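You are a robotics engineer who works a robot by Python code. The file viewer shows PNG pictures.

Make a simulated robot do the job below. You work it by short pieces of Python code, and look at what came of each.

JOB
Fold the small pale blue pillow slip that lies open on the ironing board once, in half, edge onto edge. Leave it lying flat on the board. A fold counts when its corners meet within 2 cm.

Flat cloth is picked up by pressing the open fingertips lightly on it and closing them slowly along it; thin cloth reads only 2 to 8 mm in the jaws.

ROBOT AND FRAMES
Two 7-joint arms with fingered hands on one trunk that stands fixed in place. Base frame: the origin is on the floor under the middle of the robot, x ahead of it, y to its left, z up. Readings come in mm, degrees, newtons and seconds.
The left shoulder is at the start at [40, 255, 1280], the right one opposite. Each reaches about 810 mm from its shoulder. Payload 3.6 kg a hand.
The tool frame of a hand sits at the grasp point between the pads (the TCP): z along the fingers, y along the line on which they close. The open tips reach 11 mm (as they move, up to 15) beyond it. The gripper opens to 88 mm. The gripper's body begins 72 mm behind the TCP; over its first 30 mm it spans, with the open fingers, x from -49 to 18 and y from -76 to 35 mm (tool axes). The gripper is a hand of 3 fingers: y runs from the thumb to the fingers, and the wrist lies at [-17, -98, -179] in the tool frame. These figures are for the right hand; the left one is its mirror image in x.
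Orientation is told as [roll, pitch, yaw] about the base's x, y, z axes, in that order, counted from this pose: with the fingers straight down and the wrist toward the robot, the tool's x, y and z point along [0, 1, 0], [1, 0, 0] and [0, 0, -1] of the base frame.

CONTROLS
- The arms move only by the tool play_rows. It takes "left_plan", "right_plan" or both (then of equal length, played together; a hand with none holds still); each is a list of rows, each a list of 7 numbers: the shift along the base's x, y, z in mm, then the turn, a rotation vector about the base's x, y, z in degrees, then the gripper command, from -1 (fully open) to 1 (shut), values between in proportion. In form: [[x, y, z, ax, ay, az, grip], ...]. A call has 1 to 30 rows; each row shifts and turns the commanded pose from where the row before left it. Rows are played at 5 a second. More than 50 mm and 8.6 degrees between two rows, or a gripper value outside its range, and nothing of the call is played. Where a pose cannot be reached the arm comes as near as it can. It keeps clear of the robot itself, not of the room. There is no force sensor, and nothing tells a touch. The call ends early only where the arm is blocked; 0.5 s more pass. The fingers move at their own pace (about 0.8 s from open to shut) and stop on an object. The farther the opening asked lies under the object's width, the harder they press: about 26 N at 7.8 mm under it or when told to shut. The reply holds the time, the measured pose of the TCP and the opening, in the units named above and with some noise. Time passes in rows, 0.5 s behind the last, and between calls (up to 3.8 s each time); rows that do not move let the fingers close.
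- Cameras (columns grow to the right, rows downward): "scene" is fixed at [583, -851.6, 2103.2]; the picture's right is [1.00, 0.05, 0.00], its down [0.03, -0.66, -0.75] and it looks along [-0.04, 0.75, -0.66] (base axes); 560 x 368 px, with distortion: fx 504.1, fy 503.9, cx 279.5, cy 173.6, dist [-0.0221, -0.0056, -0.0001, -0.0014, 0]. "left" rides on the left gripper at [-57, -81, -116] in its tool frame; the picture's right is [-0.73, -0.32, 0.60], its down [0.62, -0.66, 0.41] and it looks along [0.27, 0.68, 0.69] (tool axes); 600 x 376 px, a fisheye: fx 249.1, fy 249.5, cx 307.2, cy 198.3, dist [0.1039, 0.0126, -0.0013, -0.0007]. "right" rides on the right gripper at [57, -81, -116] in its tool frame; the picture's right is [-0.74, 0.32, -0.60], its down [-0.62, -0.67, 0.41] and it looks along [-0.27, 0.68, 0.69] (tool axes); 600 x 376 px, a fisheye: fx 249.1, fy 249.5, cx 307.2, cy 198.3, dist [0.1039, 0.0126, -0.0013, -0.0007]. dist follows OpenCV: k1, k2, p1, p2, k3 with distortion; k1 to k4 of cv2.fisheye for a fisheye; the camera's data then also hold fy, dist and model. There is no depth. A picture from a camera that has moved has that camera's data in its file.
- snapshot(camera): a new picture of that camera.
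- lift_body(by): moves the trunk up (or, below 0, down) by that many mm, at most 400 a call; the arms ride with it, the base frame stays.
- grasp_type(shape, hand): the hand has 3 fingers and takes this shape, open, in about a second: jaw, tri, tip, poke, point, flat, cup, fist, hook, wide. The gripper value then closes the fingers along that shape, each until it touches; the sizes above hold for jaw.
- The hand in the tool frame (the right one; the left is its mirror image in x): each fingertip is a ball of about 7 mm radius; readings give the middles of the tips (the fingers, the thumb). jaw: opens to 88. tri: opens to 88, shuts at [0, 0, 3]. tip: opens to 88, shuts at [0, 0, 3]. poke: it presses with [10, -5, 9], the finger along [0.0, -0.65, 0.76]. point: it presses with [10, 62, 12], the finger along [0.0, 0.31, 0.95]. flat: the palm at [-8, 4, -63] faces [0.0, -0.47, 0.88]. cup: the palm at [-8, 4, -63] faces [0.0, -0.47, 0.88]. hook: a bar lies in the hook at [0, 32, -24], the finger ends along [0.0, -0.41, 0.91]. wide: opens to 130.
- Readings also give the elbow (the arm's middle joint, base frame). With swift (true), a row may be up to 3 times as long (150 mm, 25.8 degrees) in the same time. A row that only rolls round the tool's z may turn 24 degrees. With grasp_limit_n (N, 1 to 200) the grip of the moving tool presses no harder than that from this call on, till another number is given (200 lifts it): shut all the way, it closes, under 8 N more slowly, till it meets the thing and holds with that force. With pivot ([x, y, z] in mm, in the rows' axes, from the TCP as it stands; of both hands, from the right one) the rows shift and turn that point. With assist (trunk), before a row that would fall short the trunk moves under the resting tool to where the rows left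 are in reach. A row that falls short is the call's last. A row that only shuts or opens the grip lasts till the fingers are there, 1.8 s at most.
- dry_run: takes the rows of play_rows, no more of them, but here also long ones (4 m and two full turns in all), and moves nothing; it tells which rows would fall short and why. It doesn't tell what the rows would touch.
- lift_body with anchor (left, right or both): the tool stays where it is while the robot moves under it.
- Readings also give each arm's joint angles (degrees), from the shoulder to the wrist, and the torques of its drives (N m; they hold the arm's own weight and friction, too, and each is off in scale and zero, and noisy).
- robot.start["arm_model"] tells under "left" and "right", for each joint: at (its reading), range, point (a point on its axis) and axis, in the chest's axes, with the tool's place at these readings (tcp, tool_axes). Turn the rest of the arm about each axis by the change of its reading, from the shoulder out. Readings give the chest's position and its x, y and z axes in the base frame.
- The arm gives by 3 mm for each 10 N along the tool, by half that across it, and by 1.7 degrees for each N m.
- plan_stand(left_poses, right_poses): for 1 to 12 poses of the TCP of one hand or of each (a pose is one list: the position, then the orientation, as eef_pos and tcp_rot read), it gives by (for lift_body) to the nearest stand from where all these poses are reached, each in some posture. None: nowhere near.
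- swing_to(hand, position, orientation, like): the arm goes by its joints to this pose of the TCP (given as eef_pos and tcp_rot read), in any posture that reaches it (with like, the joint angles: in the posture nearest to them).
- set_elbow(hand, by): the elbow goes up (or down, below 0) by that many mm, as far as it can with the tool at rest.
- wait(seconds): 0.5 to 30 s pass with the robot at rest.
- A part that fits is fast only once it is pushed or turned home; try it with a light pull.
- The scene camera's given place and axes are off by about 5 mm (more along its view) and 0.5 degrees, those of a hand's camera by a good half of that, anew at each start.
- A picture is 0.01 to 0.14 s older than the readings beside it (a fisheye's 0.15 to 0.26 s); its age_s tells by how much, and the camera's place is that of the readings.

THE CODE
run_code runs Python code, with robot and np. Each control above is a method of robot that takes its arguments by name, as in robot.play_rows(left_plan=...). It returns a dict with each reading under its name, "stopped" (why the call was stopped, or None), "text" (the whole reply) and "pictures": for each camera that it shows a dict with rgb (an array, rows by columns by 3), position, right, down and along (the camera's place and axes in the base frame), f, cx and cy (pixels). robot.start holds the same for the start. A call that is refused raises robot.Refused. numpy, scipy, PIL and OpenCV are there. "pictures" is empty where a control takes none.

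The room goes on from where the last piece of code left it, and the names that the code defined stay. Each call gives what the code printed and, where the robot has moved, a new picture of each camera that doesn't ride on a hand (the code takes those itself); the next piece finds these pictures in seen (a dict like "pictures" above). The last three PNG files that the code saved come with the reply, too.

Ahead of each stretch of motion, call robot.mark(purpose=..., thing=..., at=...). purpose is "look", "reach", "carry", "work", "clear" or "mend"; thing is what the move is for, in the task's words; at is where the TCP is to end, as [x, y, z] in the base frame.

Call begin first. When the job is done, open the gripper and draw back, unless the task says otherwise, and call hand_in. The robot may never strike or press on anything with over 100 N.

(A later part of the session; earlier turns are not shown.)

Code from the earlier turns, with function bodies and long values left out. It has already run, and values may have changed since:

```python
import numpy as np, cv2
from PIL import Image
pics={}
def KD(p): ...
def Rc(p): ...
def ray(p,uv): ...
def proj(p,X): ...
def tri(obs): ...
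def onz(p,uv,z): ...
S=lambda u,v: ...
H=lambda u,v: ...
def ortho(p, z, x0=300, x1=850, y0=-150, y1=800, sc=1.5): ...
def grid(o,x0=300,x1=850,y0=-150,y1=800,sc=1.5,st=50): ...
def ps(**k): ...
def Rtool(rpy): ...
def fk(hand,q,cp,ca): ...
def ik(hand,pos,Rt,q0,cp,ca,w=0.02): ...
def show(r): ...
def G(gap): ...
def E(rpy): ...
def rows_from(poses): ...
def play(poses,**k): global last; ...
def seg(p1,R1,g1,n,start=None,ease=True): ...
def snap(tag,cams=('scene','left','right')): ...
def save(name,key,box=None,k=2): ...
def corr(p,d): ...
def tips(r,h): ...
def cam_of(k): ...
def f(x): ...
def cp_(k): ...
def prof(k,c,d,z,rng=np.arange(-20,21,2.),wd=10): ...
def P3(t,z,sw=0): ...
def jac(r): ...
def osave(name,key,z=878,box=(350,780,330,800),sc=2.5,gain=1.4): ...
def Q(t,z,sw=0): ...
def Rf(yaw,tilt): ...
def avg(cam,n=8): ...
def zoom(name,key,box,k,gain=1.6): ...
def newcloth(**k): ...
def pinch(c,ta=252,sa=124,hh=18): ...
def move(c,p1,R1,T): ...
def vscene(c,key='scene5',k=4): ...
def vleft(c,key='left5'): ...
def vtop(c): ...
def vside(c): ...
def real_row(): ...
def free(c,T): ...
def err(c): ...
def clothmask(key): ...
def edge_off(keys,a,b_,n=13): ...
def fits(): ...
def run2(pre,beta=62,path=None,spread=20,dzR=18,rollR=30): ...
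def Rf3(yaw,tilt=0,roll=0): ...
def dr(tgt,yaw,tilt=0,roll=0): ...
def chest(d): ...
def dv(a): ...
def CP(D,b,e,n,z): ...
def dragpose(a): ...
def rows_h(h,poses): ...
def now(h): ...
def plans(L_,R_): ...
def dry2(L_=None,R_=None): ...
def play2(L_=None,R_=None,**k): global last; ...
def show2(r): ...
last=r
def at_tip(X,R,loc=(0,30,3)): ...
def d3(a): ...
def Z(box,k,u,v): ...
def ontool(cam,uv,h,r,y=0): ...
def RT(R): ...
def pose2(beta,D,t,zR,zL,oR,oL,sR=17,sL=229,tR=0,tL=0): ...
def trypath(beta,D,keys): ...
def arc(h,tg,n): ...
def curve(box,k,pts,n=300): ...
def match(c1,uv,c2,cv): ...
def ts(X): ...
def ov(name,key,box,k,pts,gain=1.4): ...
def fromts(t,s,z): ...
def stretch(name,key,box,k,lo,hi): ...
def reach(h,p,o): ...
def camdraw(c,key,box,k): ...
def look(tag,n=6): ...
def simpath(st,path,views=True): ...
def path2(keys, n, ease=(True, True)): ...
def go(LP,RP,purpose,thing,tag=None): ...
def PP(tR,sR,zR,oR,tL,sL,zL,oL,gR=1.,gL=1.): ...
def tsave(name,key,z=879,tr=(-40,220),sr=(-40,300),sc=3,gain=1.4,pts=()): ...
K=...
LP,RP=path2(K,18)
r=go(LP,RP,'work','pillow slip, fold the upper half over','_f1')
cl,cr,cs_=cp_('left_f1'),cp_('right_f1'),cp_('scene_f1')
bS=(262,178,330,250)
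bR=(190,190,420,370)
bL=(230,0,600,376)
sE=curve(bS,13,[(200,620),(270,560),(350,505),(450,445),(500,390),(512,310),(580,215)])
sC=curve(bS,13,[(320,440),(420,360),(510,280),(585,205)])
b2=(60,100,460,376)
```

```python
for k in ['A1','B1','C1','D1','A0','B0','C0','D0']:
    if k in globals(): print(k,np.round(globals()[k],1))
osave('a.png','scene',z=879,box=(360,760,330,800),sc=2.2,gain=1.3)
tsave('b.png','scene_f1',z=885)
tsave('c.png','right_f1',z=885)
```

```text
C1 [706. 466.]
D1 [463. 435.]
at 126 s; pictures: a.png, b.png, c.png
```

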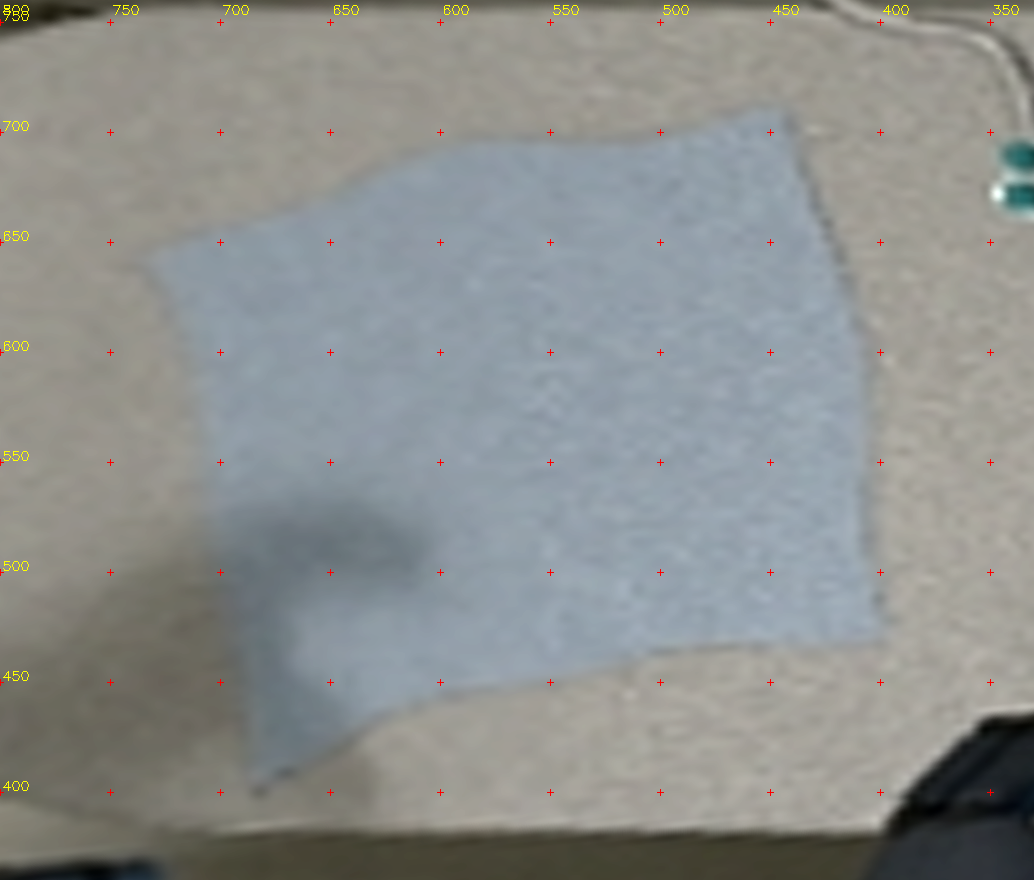

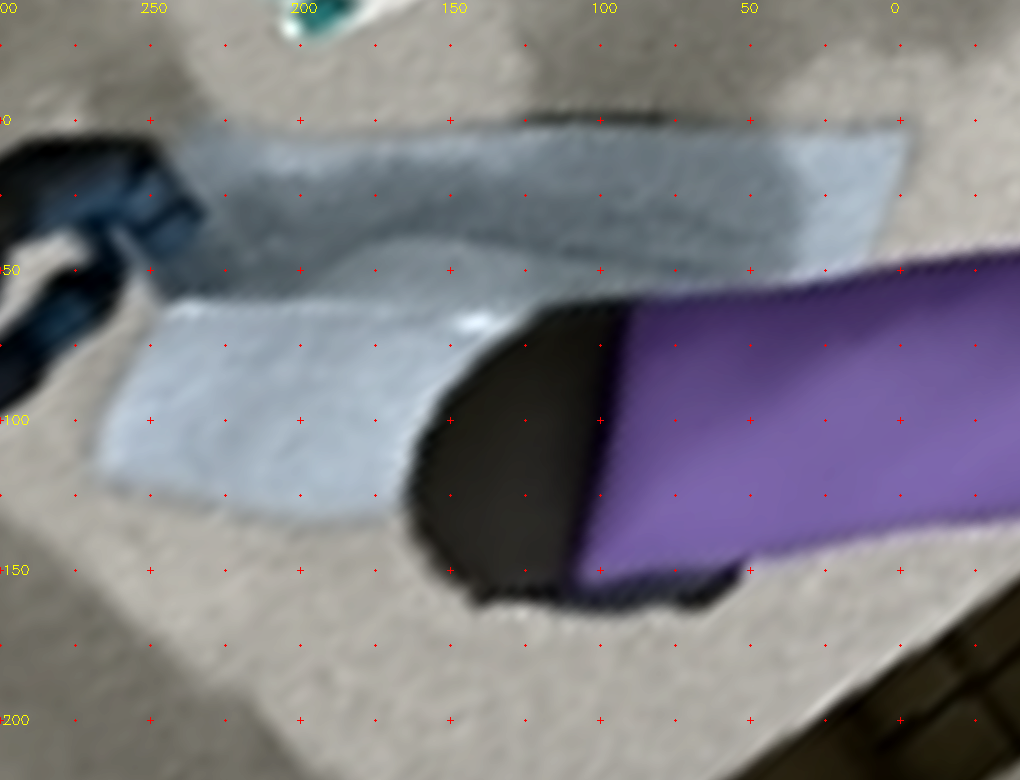

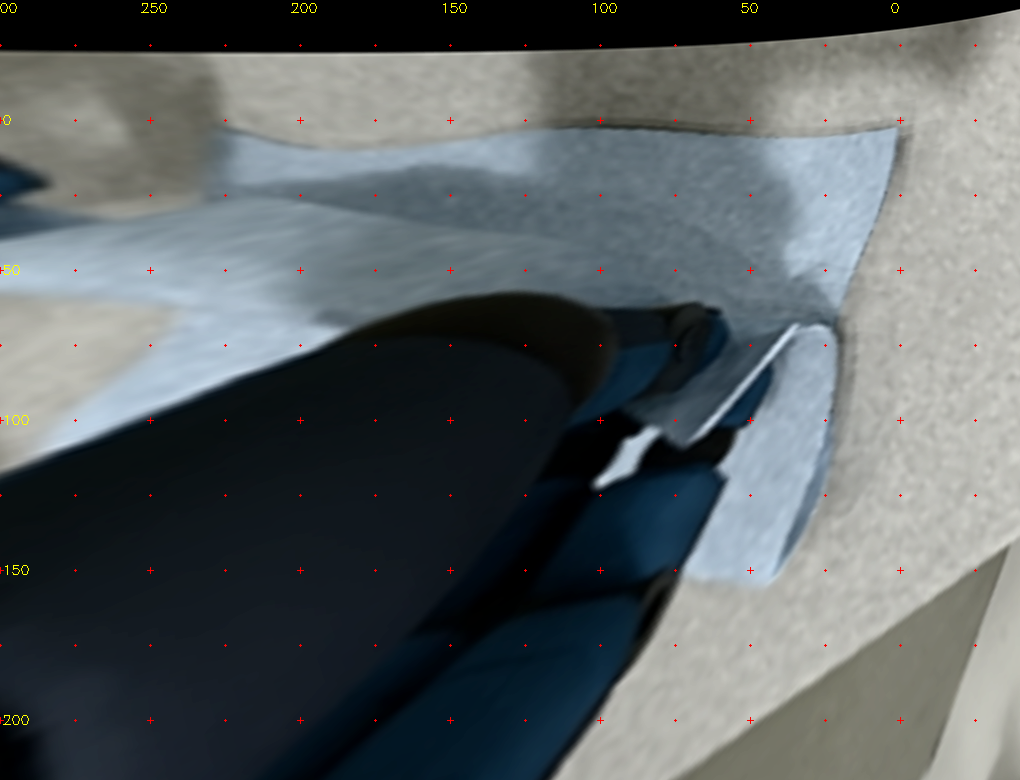

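```python
print(ts(cl['position']),ts(cr['position']))
stretch('a.png','left_f1',(280,220,600,376),4,60,170)
bS2=(285,175,325,215);stretch('b.png','scene_f1',bS2,22,50,200)
stretch('c.png','right_f1',(330,260,440,376),8,50,210)
```

```text
(75, 169, 1055) (5, -86, 1006)
at 126 s; pictures: a.png, b.png, c.png
```

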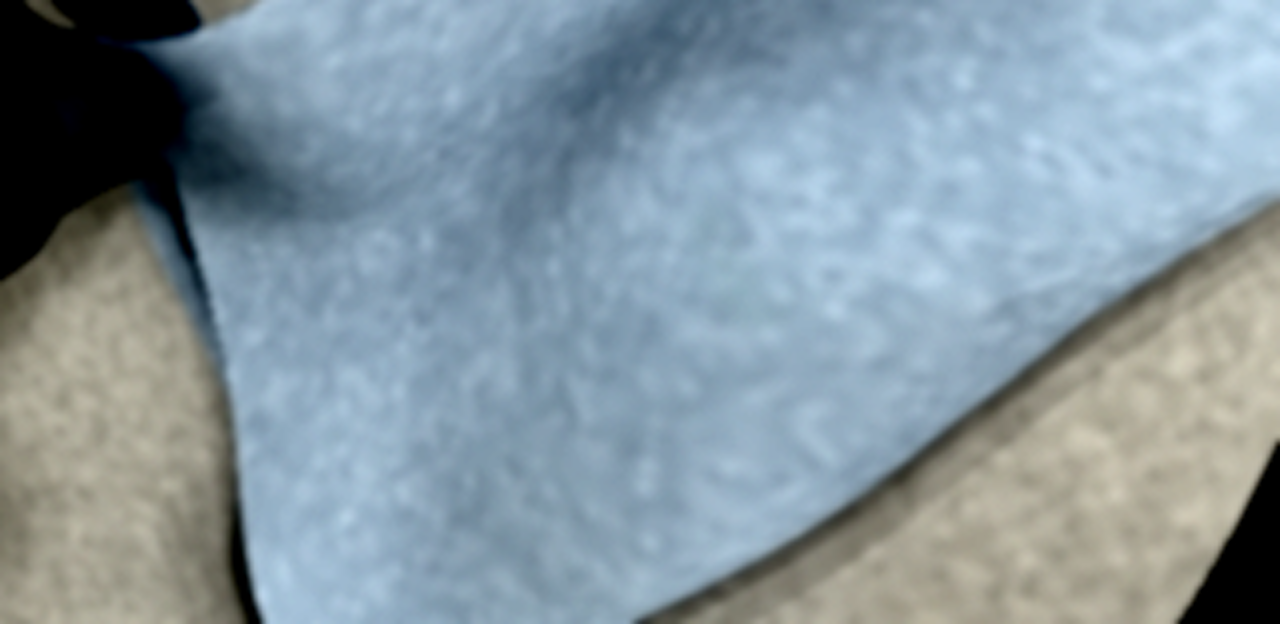

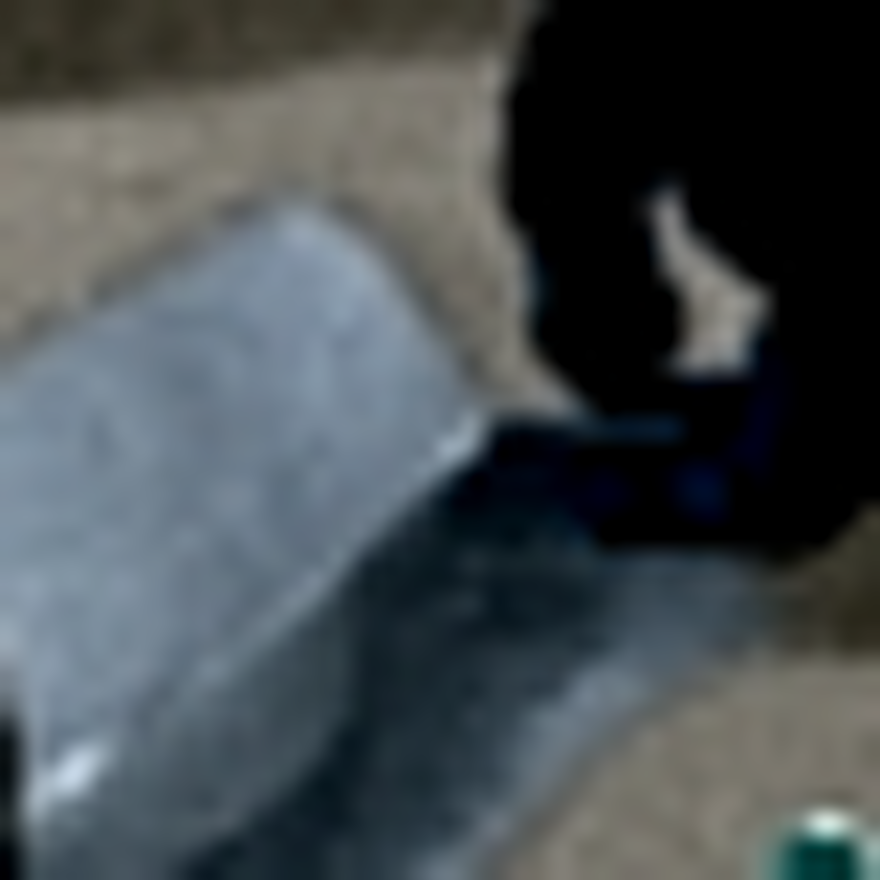

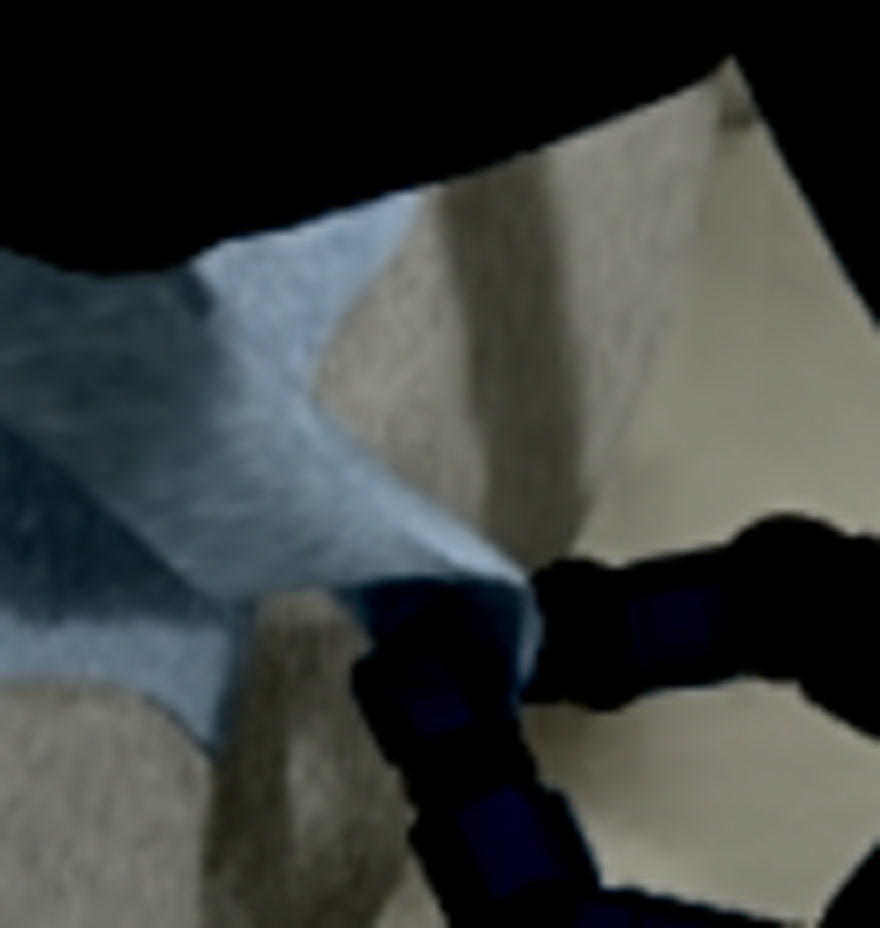

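```python
bL2=(280,220,600,376);bR2=(330,260,440,376)
lS=curve(bL2,4,[(178,165),(195,250),(215,330),(230,420),(240,520),(262,622)])
print('side edge via right/left')
for uv in [(420,195),(390,250),(350,310),(318,370),(310,395),(335,595),(375,645)]:
    X,e=match(cr,Z(bR2,8,*uv),cl,lS);print(uv,[ts(x) for x in X],round(e,1))
sS=curve(bS2,22,[(300,195),(350,225),(400,290),(450,365),(480,405)])
print('via left/scene')
for uv in [(215,330),(230,420),(240,520),(262,622)]:
    X,e=match(cl,Z(bL2,4,*uv),cs_,sS);print(uv,[ts(x) for x in X],round(e,1))
sF=curve(bS2,22,[(0,380),(100,305),(200,245),(290,195)])
print('fold via left/scene')
for uv in [(640,622),(800,535),(950,425),(1100,310),(1275,197)]:
    X,e=match(cl,Z(bL2,4,*uv),cs_,sF);print(uv,[ts(x) for x in X],round(e,1))
lC=curve(bL,3,[(205,686),(260,688),(300,682),(330,668),(420,600),(520,510),(620,410)])
print('rim near left pinch')
for uv in [(520,700),(535,640),(520,580),(440,520),(330,420)]:
    X,e=match(cr,Z(bR2,8,*uv),cl,lC);print(uv,[ts(x) for x in X],round(e,1))
stretch('a.png','right_f1',(250,145,340,260),9,30,220)
```

```text
side edge via right/left
(420, 195) [(104, 264, 892)] 0
(390, 250) [(93, 262, 889)] 0
(350, 310) [(81, 259, 884)] 0
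(318, 370) [(69, 255, 881)] 0
(310, 395) [(64, 253, 881)] 0
(335, 595) [(31, 233, 897)] 0.7
(375, 645) [(28, 232, 903)] 5.1
via left/scene
(215, 330) [(60, 241, 894)] 2.5
(230, 420) [(73, 260, 872)] 1.3
(240, 520) [(93, 288, 838)] 0.3
(262, 622) [(108, 274, 876)] 0
fold via left/scene
(640, 622) [(138, 215, 872)] 0.5
(800, 535) [(120, 183, 909)] 5.8
(950, 425) [(108, 163, 934)] 8.5
(1100, 310) [(99, 148, 952)] 10.7
(1275, 197) [(93, 137, 967)] 13.5
rim near left pinch
(520, 700) [(18, 220, 931)] 0
(535, 640) [(25, 211, 934)] 0
(520, 580) [(31, 189, 937)] 0
(440, 520) [(31, 135, 941)] 0.5
(330, 420) [(34, 131, 931)] 6.9
at 126 s; pictures: a.png
```

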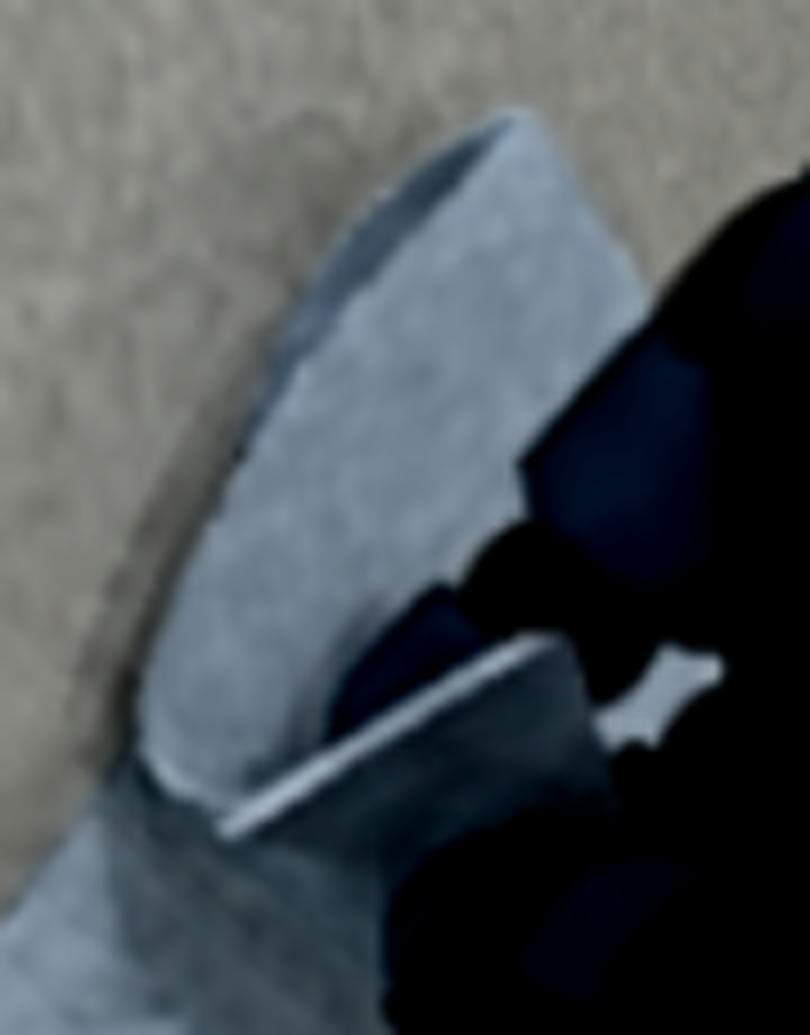

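```python
osave('a.png','scene_c0',z=879,box=(320,700,220,640),sc=2.3,gain=1.3)
for k in ['Lb','Lc']: pics['left_'+k]=pics[k]
for k in ['Rb','Rc']: pics['right_'+k]=pics[k]
ims=[]
for k in ['right25','right26','right26c','right_Rb','right_Rc']:
    ims.append(cv2.resize(np.clip(pics[k]['rgb'][285:376,360:450]*1.7,0,255).astype(np.uint8),None,fx=4.5,fy=4.5,interpolation=cv2.INTER_CUBIC))
ims.append(ims[0]*0)
Image.fromarray(np.vstack([np.hstack(ims[:3]),np.hstack(ims[3:])])).save('b.png')
ims=[]
for k in ['left23','left24','left25','left26','left_Lb','left_Lc']:
    ims.append(cv2.resize(np.clip(pics[k]['rgb'][150:330,240:420]*1.6,0,255).astype(np.uint8),None,fx=2.3,fy=2.3,interpolation=cv2.INTER_CUBIC))
Image.fromarray(np.vstack([np.hstack(ims[:3]),np.hstack(ims[3:])])).save('c.png')
```

```text
at 126 s; pictures: a.png, b.png, c.png
```

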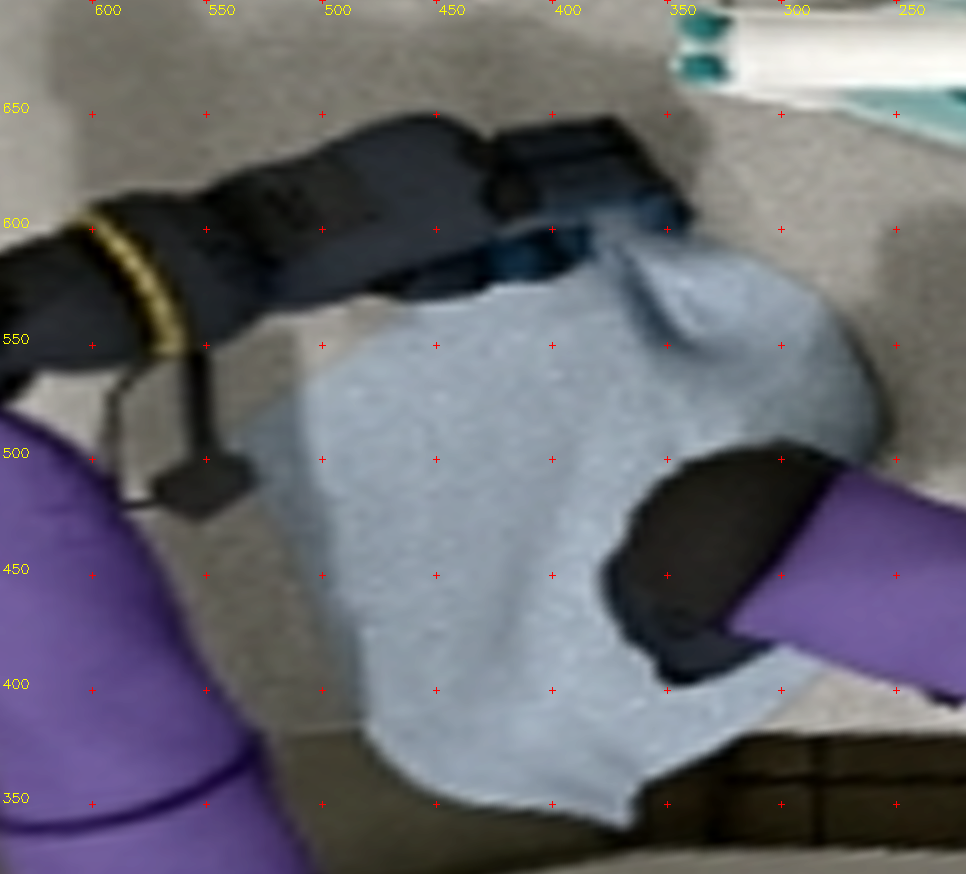

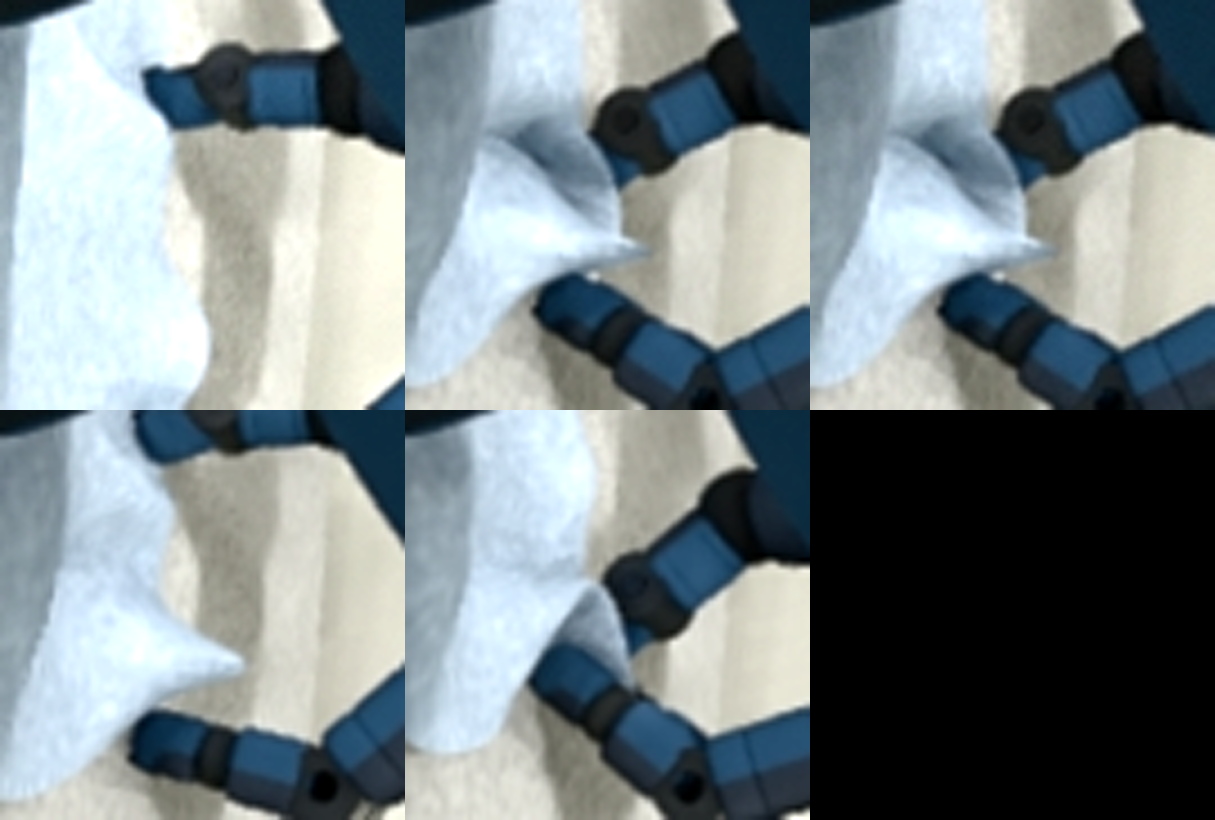

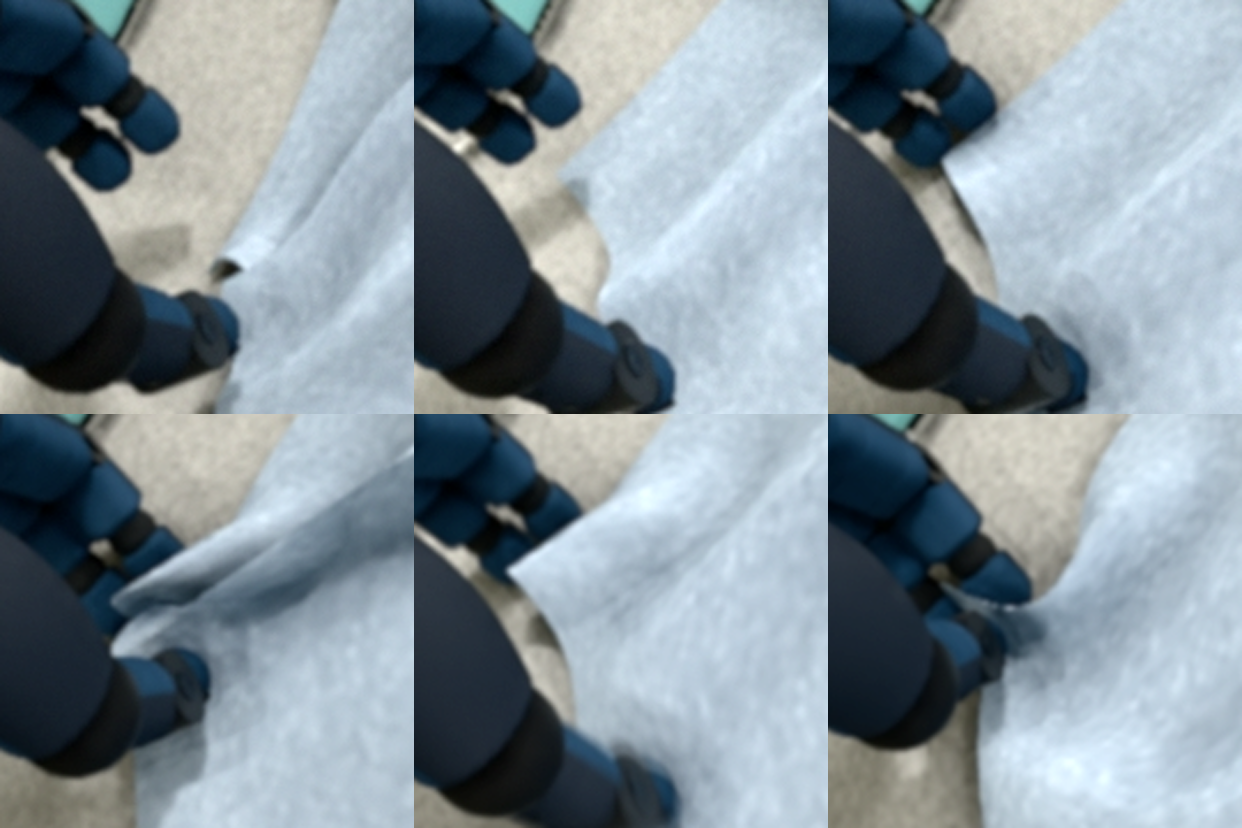

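```python
K=[PP(78,28,940,(130,-1,-26),58,231,962,(-36,9,0)),PP(112,32,957,(129,-5,-28),115,235,992,(-36,0,0)),PP(146,35,960,(128,-8,-29),172,237,989,(-37,-8,0)),PP(158,35,950,(128,-9,-29),182,239,958,(-37,-8,0))]
LP,RP=path2(K,17)
print([round(np.linalg.norm(a[0]-b[0])) for a,b in zip(LP,RP)])
r=go(LP,RP,'mend','pillow slip, roll the fold out to the middle','_f2')
if r:
    zoom('a.png','left_f2',(230,0,600,376),3,1.5);zoom('b.png','right_f2',(100,100,460,376),3,1.3);zoom('c.png','scene_f2',(220,140,350,260),8,1.3)
```

```text
[206, 205, 205, 205, 205, 205, 206, 206, 206, 206, 205, 205, 205, 206, 206, 205, 206]
t 129.3 stopped None chest [73.6, 2.2, 1106.0]
left [516.9, 489.2, 960.7] cmd [518.  492.2 958. ] [0.0, -8.2, -37.2] gap 1.5 elbow [190.1, 521.0, 973.7]
   q [37.3, 58.2, 10.3, 90.0, 84.0, -89.6, -34.4] tq [8.82, 11.8, 4.74, 0.94, -1.08, 0.82, -0.28]
right [422.0, 311.7, 951.3] cmd [420.6 311.3 950. ] [-28.9, -9.2, 128.3] gap 3.4 elbow [364.7, -112.7, 1115.9]
   q [102.7, -22.0, -94.0, 59.4, 119.2, -37.4, -67.7] tq [15.08, 0.17, 5.46, -0.37, 0.52, -0.47, 0.14]
at 130 s; pictures: scene, a.png, b.png, c.png
```

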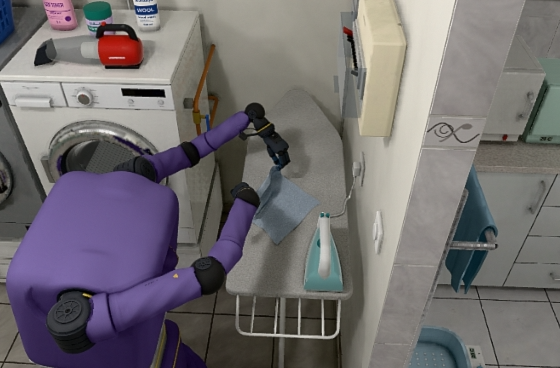

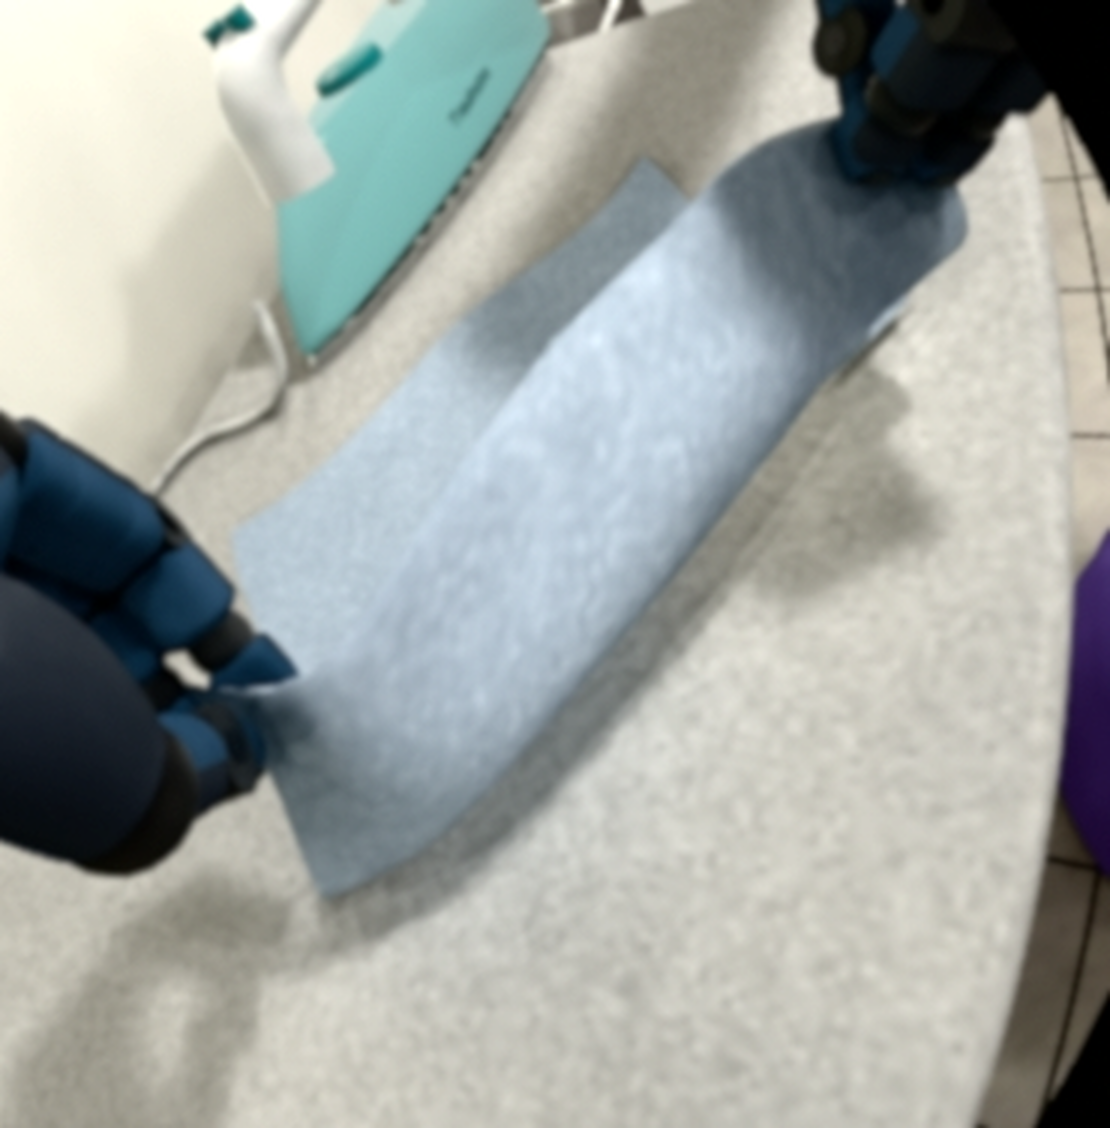

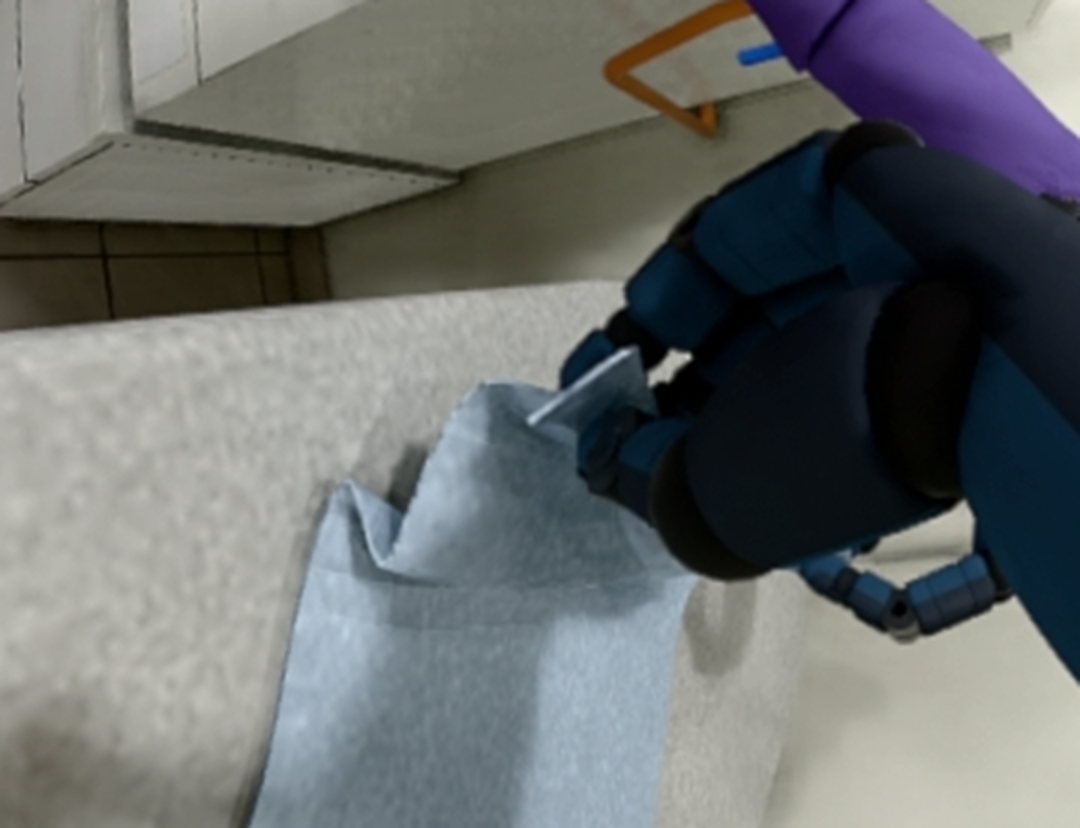

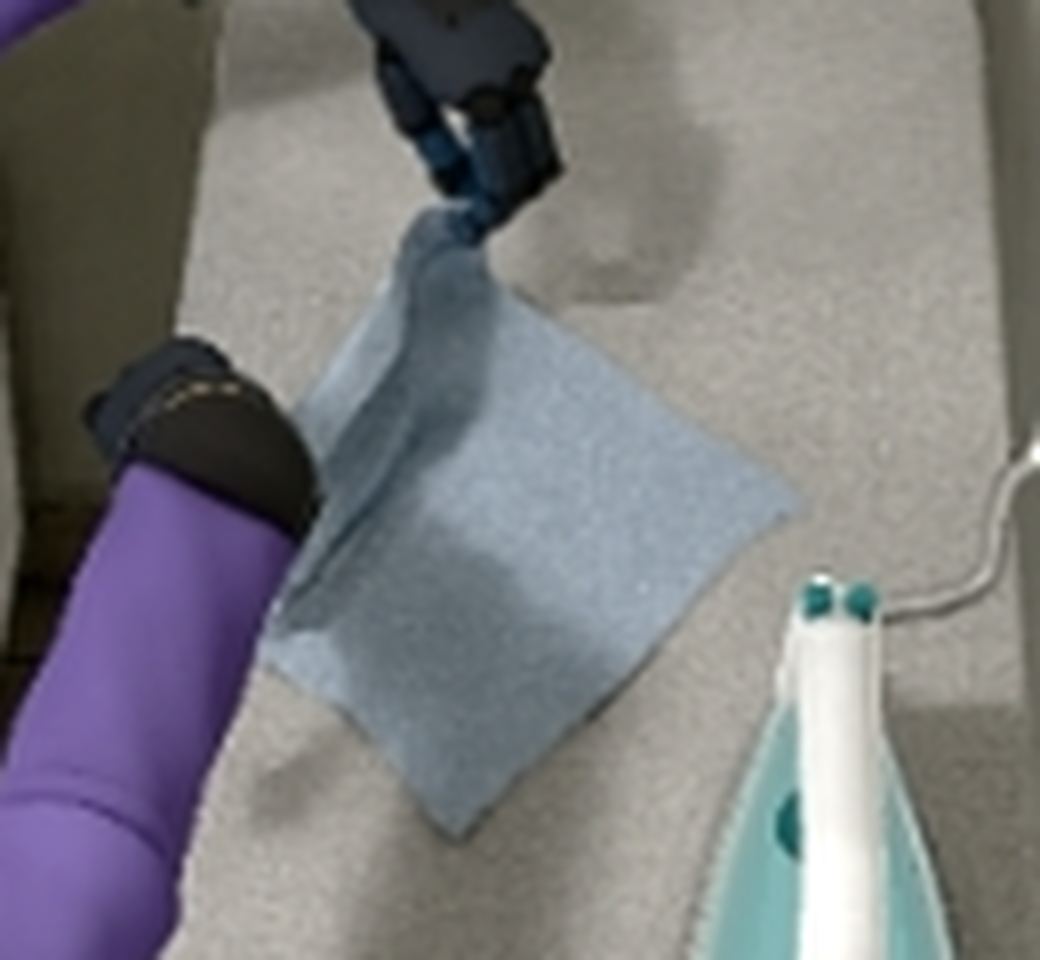

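```python
cl,cr,cs_=cp_('left_f2'),cp_('right_f2'),cp_('scene_f2')
b2=(100,100,460,376)
for nm,uv in [('lower',(300,600)),('lower2',(320,525)),('crease',(345,482)),('pleat',(385,567)),('mid',(430,455)),('knee',(485,384))]:
    print(nm,[ts(onz(cr,Z(b2,3,*uv),z)) for z in (880,888,896,910,925)])
lN=curve(bL,3,[(870,335),(905,300),(940,270),(968,230),(955,190)])
for uv in [(345,482),(385,567),(430,455),(485,384)]:
    X,e=match(cr,Z(b2,3,*uv),cl,lN);print(uv,[ts(x) for x in X],round(e,1))
print('far corner',[ts(onz(cl,Z(bL,3,330,895),z)) for z in (880,890,900,910,920)])
print('A',ts(onz(cl,Z(bL,3,643,155),880)),'B',ts(onz(cl,Z(bL,3,233,528),879)))
pics['scene_f2']=avg('scene',30)
tsave('a.png','scene_f2',z=879);tsave('b.png','left_f2',z=879)
stretch('c.png','right_f2',(190,200,400,330),5,40,200)
```

```text
lower [(122, 30, 880), (120, 22, 888), (119, 15, 896), (117, 2, 910), (114, -12, 925)]
lower2 [(139, 31, 880), (137, 23, 888), (134, 16, 896), (130, 3, 910), (125, -11, 925)]
crease [(151, 35, 880), (148, 28, 888), (145, 20, 896), (139, 6, 910), (133, -8, 925)]
pleat [(136, 55, 880), (134, 46, 888), (131, 37, 896), (128, 21, 910), (123, 5, 925)]
mid [(170, 65, 880), (165, 55, 888), (161, 45, 896), (153, 29, 910), (145, 11, 925)]
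knee [(202, 84, 880), (195, 74, 888), (189, 63, 896), (178, 44, 910), (166, 23, 925)]
(345, 482) [(150, 32, 883)] 0
(385, 567) [(142, 45, 883)] 8.4
(430, 455) [(160, 44, 897)] 0
(485, 384) [(173, 36, 916)] 0
far corner [(176, 267, 880), (182, 263, 890), (187, 258, 900), (193, 254, 910), (199, 249, 920)]
A (-3, -7, 880) B (-1, 244, 879)
at 130 s; pictures: a.png, b.png, c.png
```

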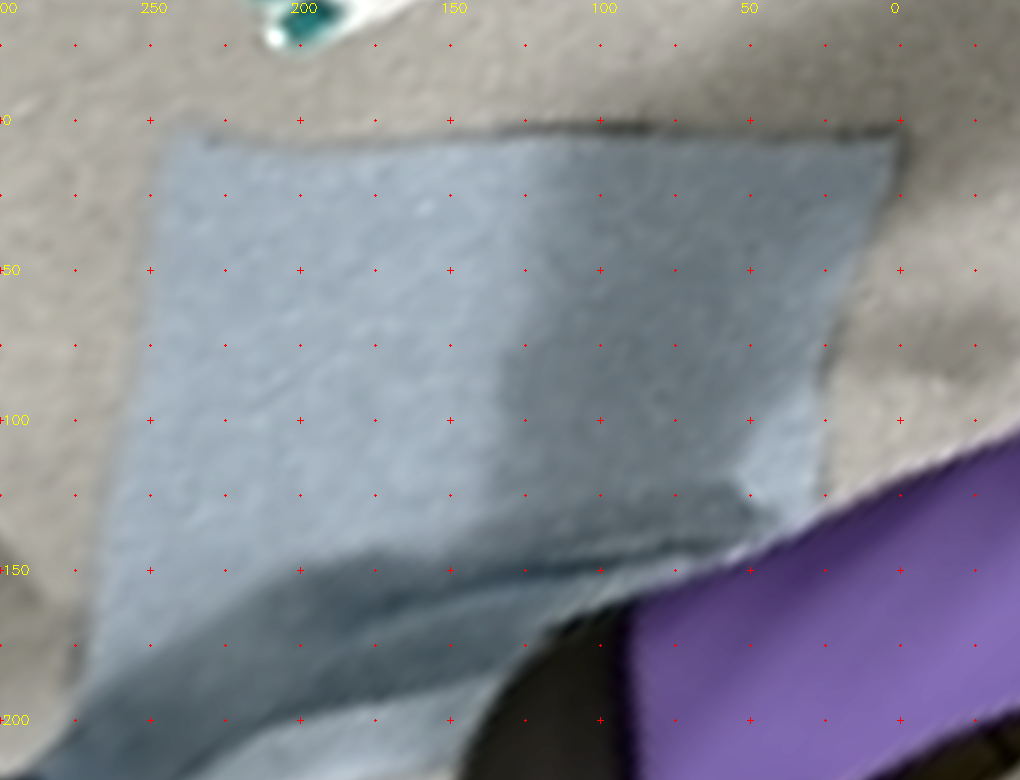

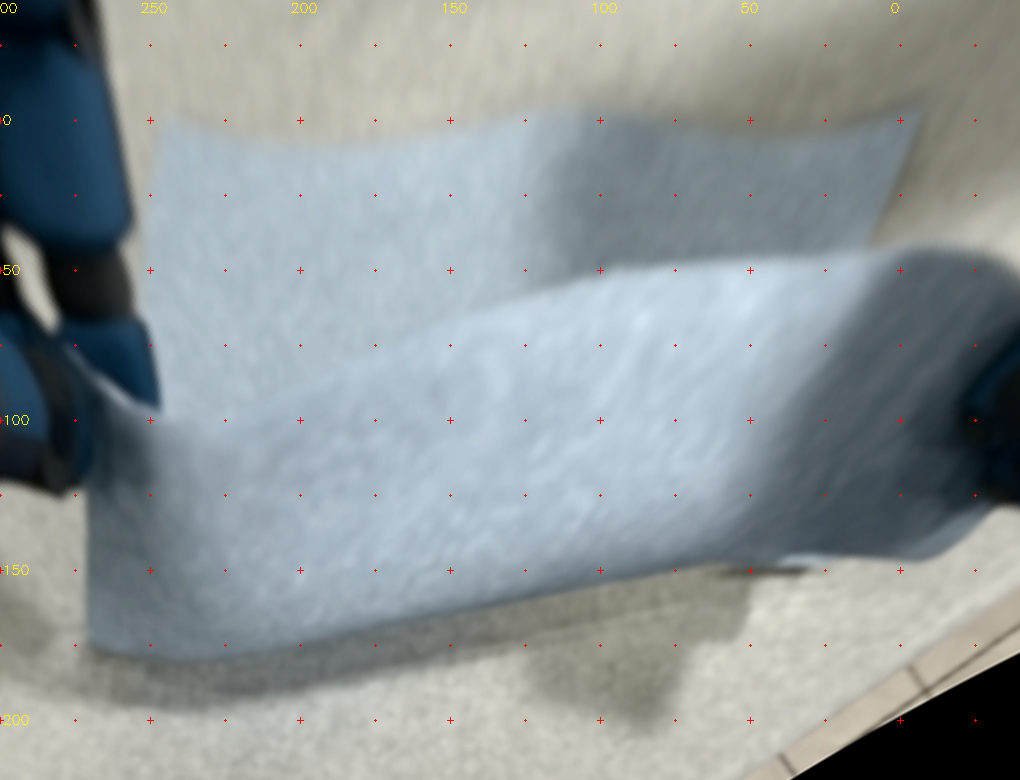

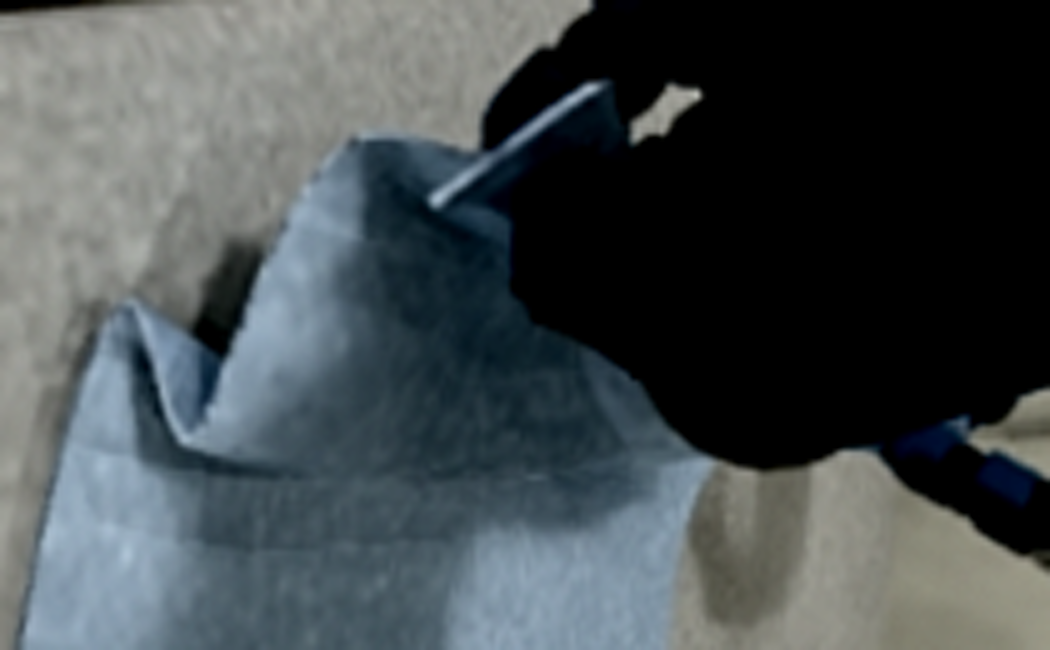

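```python
K=[PP(133,33,958,(129,-7,-29),150,238,965,(-36,-4,0)),PP(102,30,951,(129,-4,-28),110,237,956,(-36,2,0)),PP(76,28,937,(130,0,-25),78,236,939,(-35.5,6,0)),PP(61,26,921,(131,2,-23),56,235,919,(-35.5,8,0))]
LP,RP=path2(K,14)
print([round(np.linalg.norm(a[0]-b[0])) for a,b in zip(LP,RP)])
r=go(LP,RP,'work','pillow slip, fold the upper half over','_f3')
if r:
    zoom('a.png','left_f3',(230,0,600,376),3,1.5);zoom('b.png','right_f3',(130,100,460,376),3,1.3);zoom('c.png','scene_f3',(220,140,350,260),8,1.3)
```

```text
[206, 206, 206, 206, 206, 207, 207, 207, 208, 208, 208, 209, 209, 209]
t 132.8 stopped None chest [74.1, 1.9, 1106.0]
left [617.6, 415.1, 923.0] cmd [618.9 416.6 919. ] [0.0, 7.5, -35.3] gap 1.5 elbow [305.3, 459.0, 995.8]
   q [66.9, 42.5, -21.2, 71.4, 63.0, -93.2, -28.7] tq [13.89, 6.74, 4.13, 2.14, -1.12, 0.82, -0.28]
right [497.0, 249.8, 921.8] cmd [494.9 248.3 921. ] [-23.2, 1.7, 131.2] gap 3.3 elbow [364.2, -106.6, 1105.8]
   q [101.1, -22.7, -93.3, 42.5, 121.8, -56.8, -83.4] tq [17.05, -0.19, 4.04, 0.4, 0.44, -0.76, 0.19]
at 134 s; pictures: scene, a.png, b.png, c.png
```

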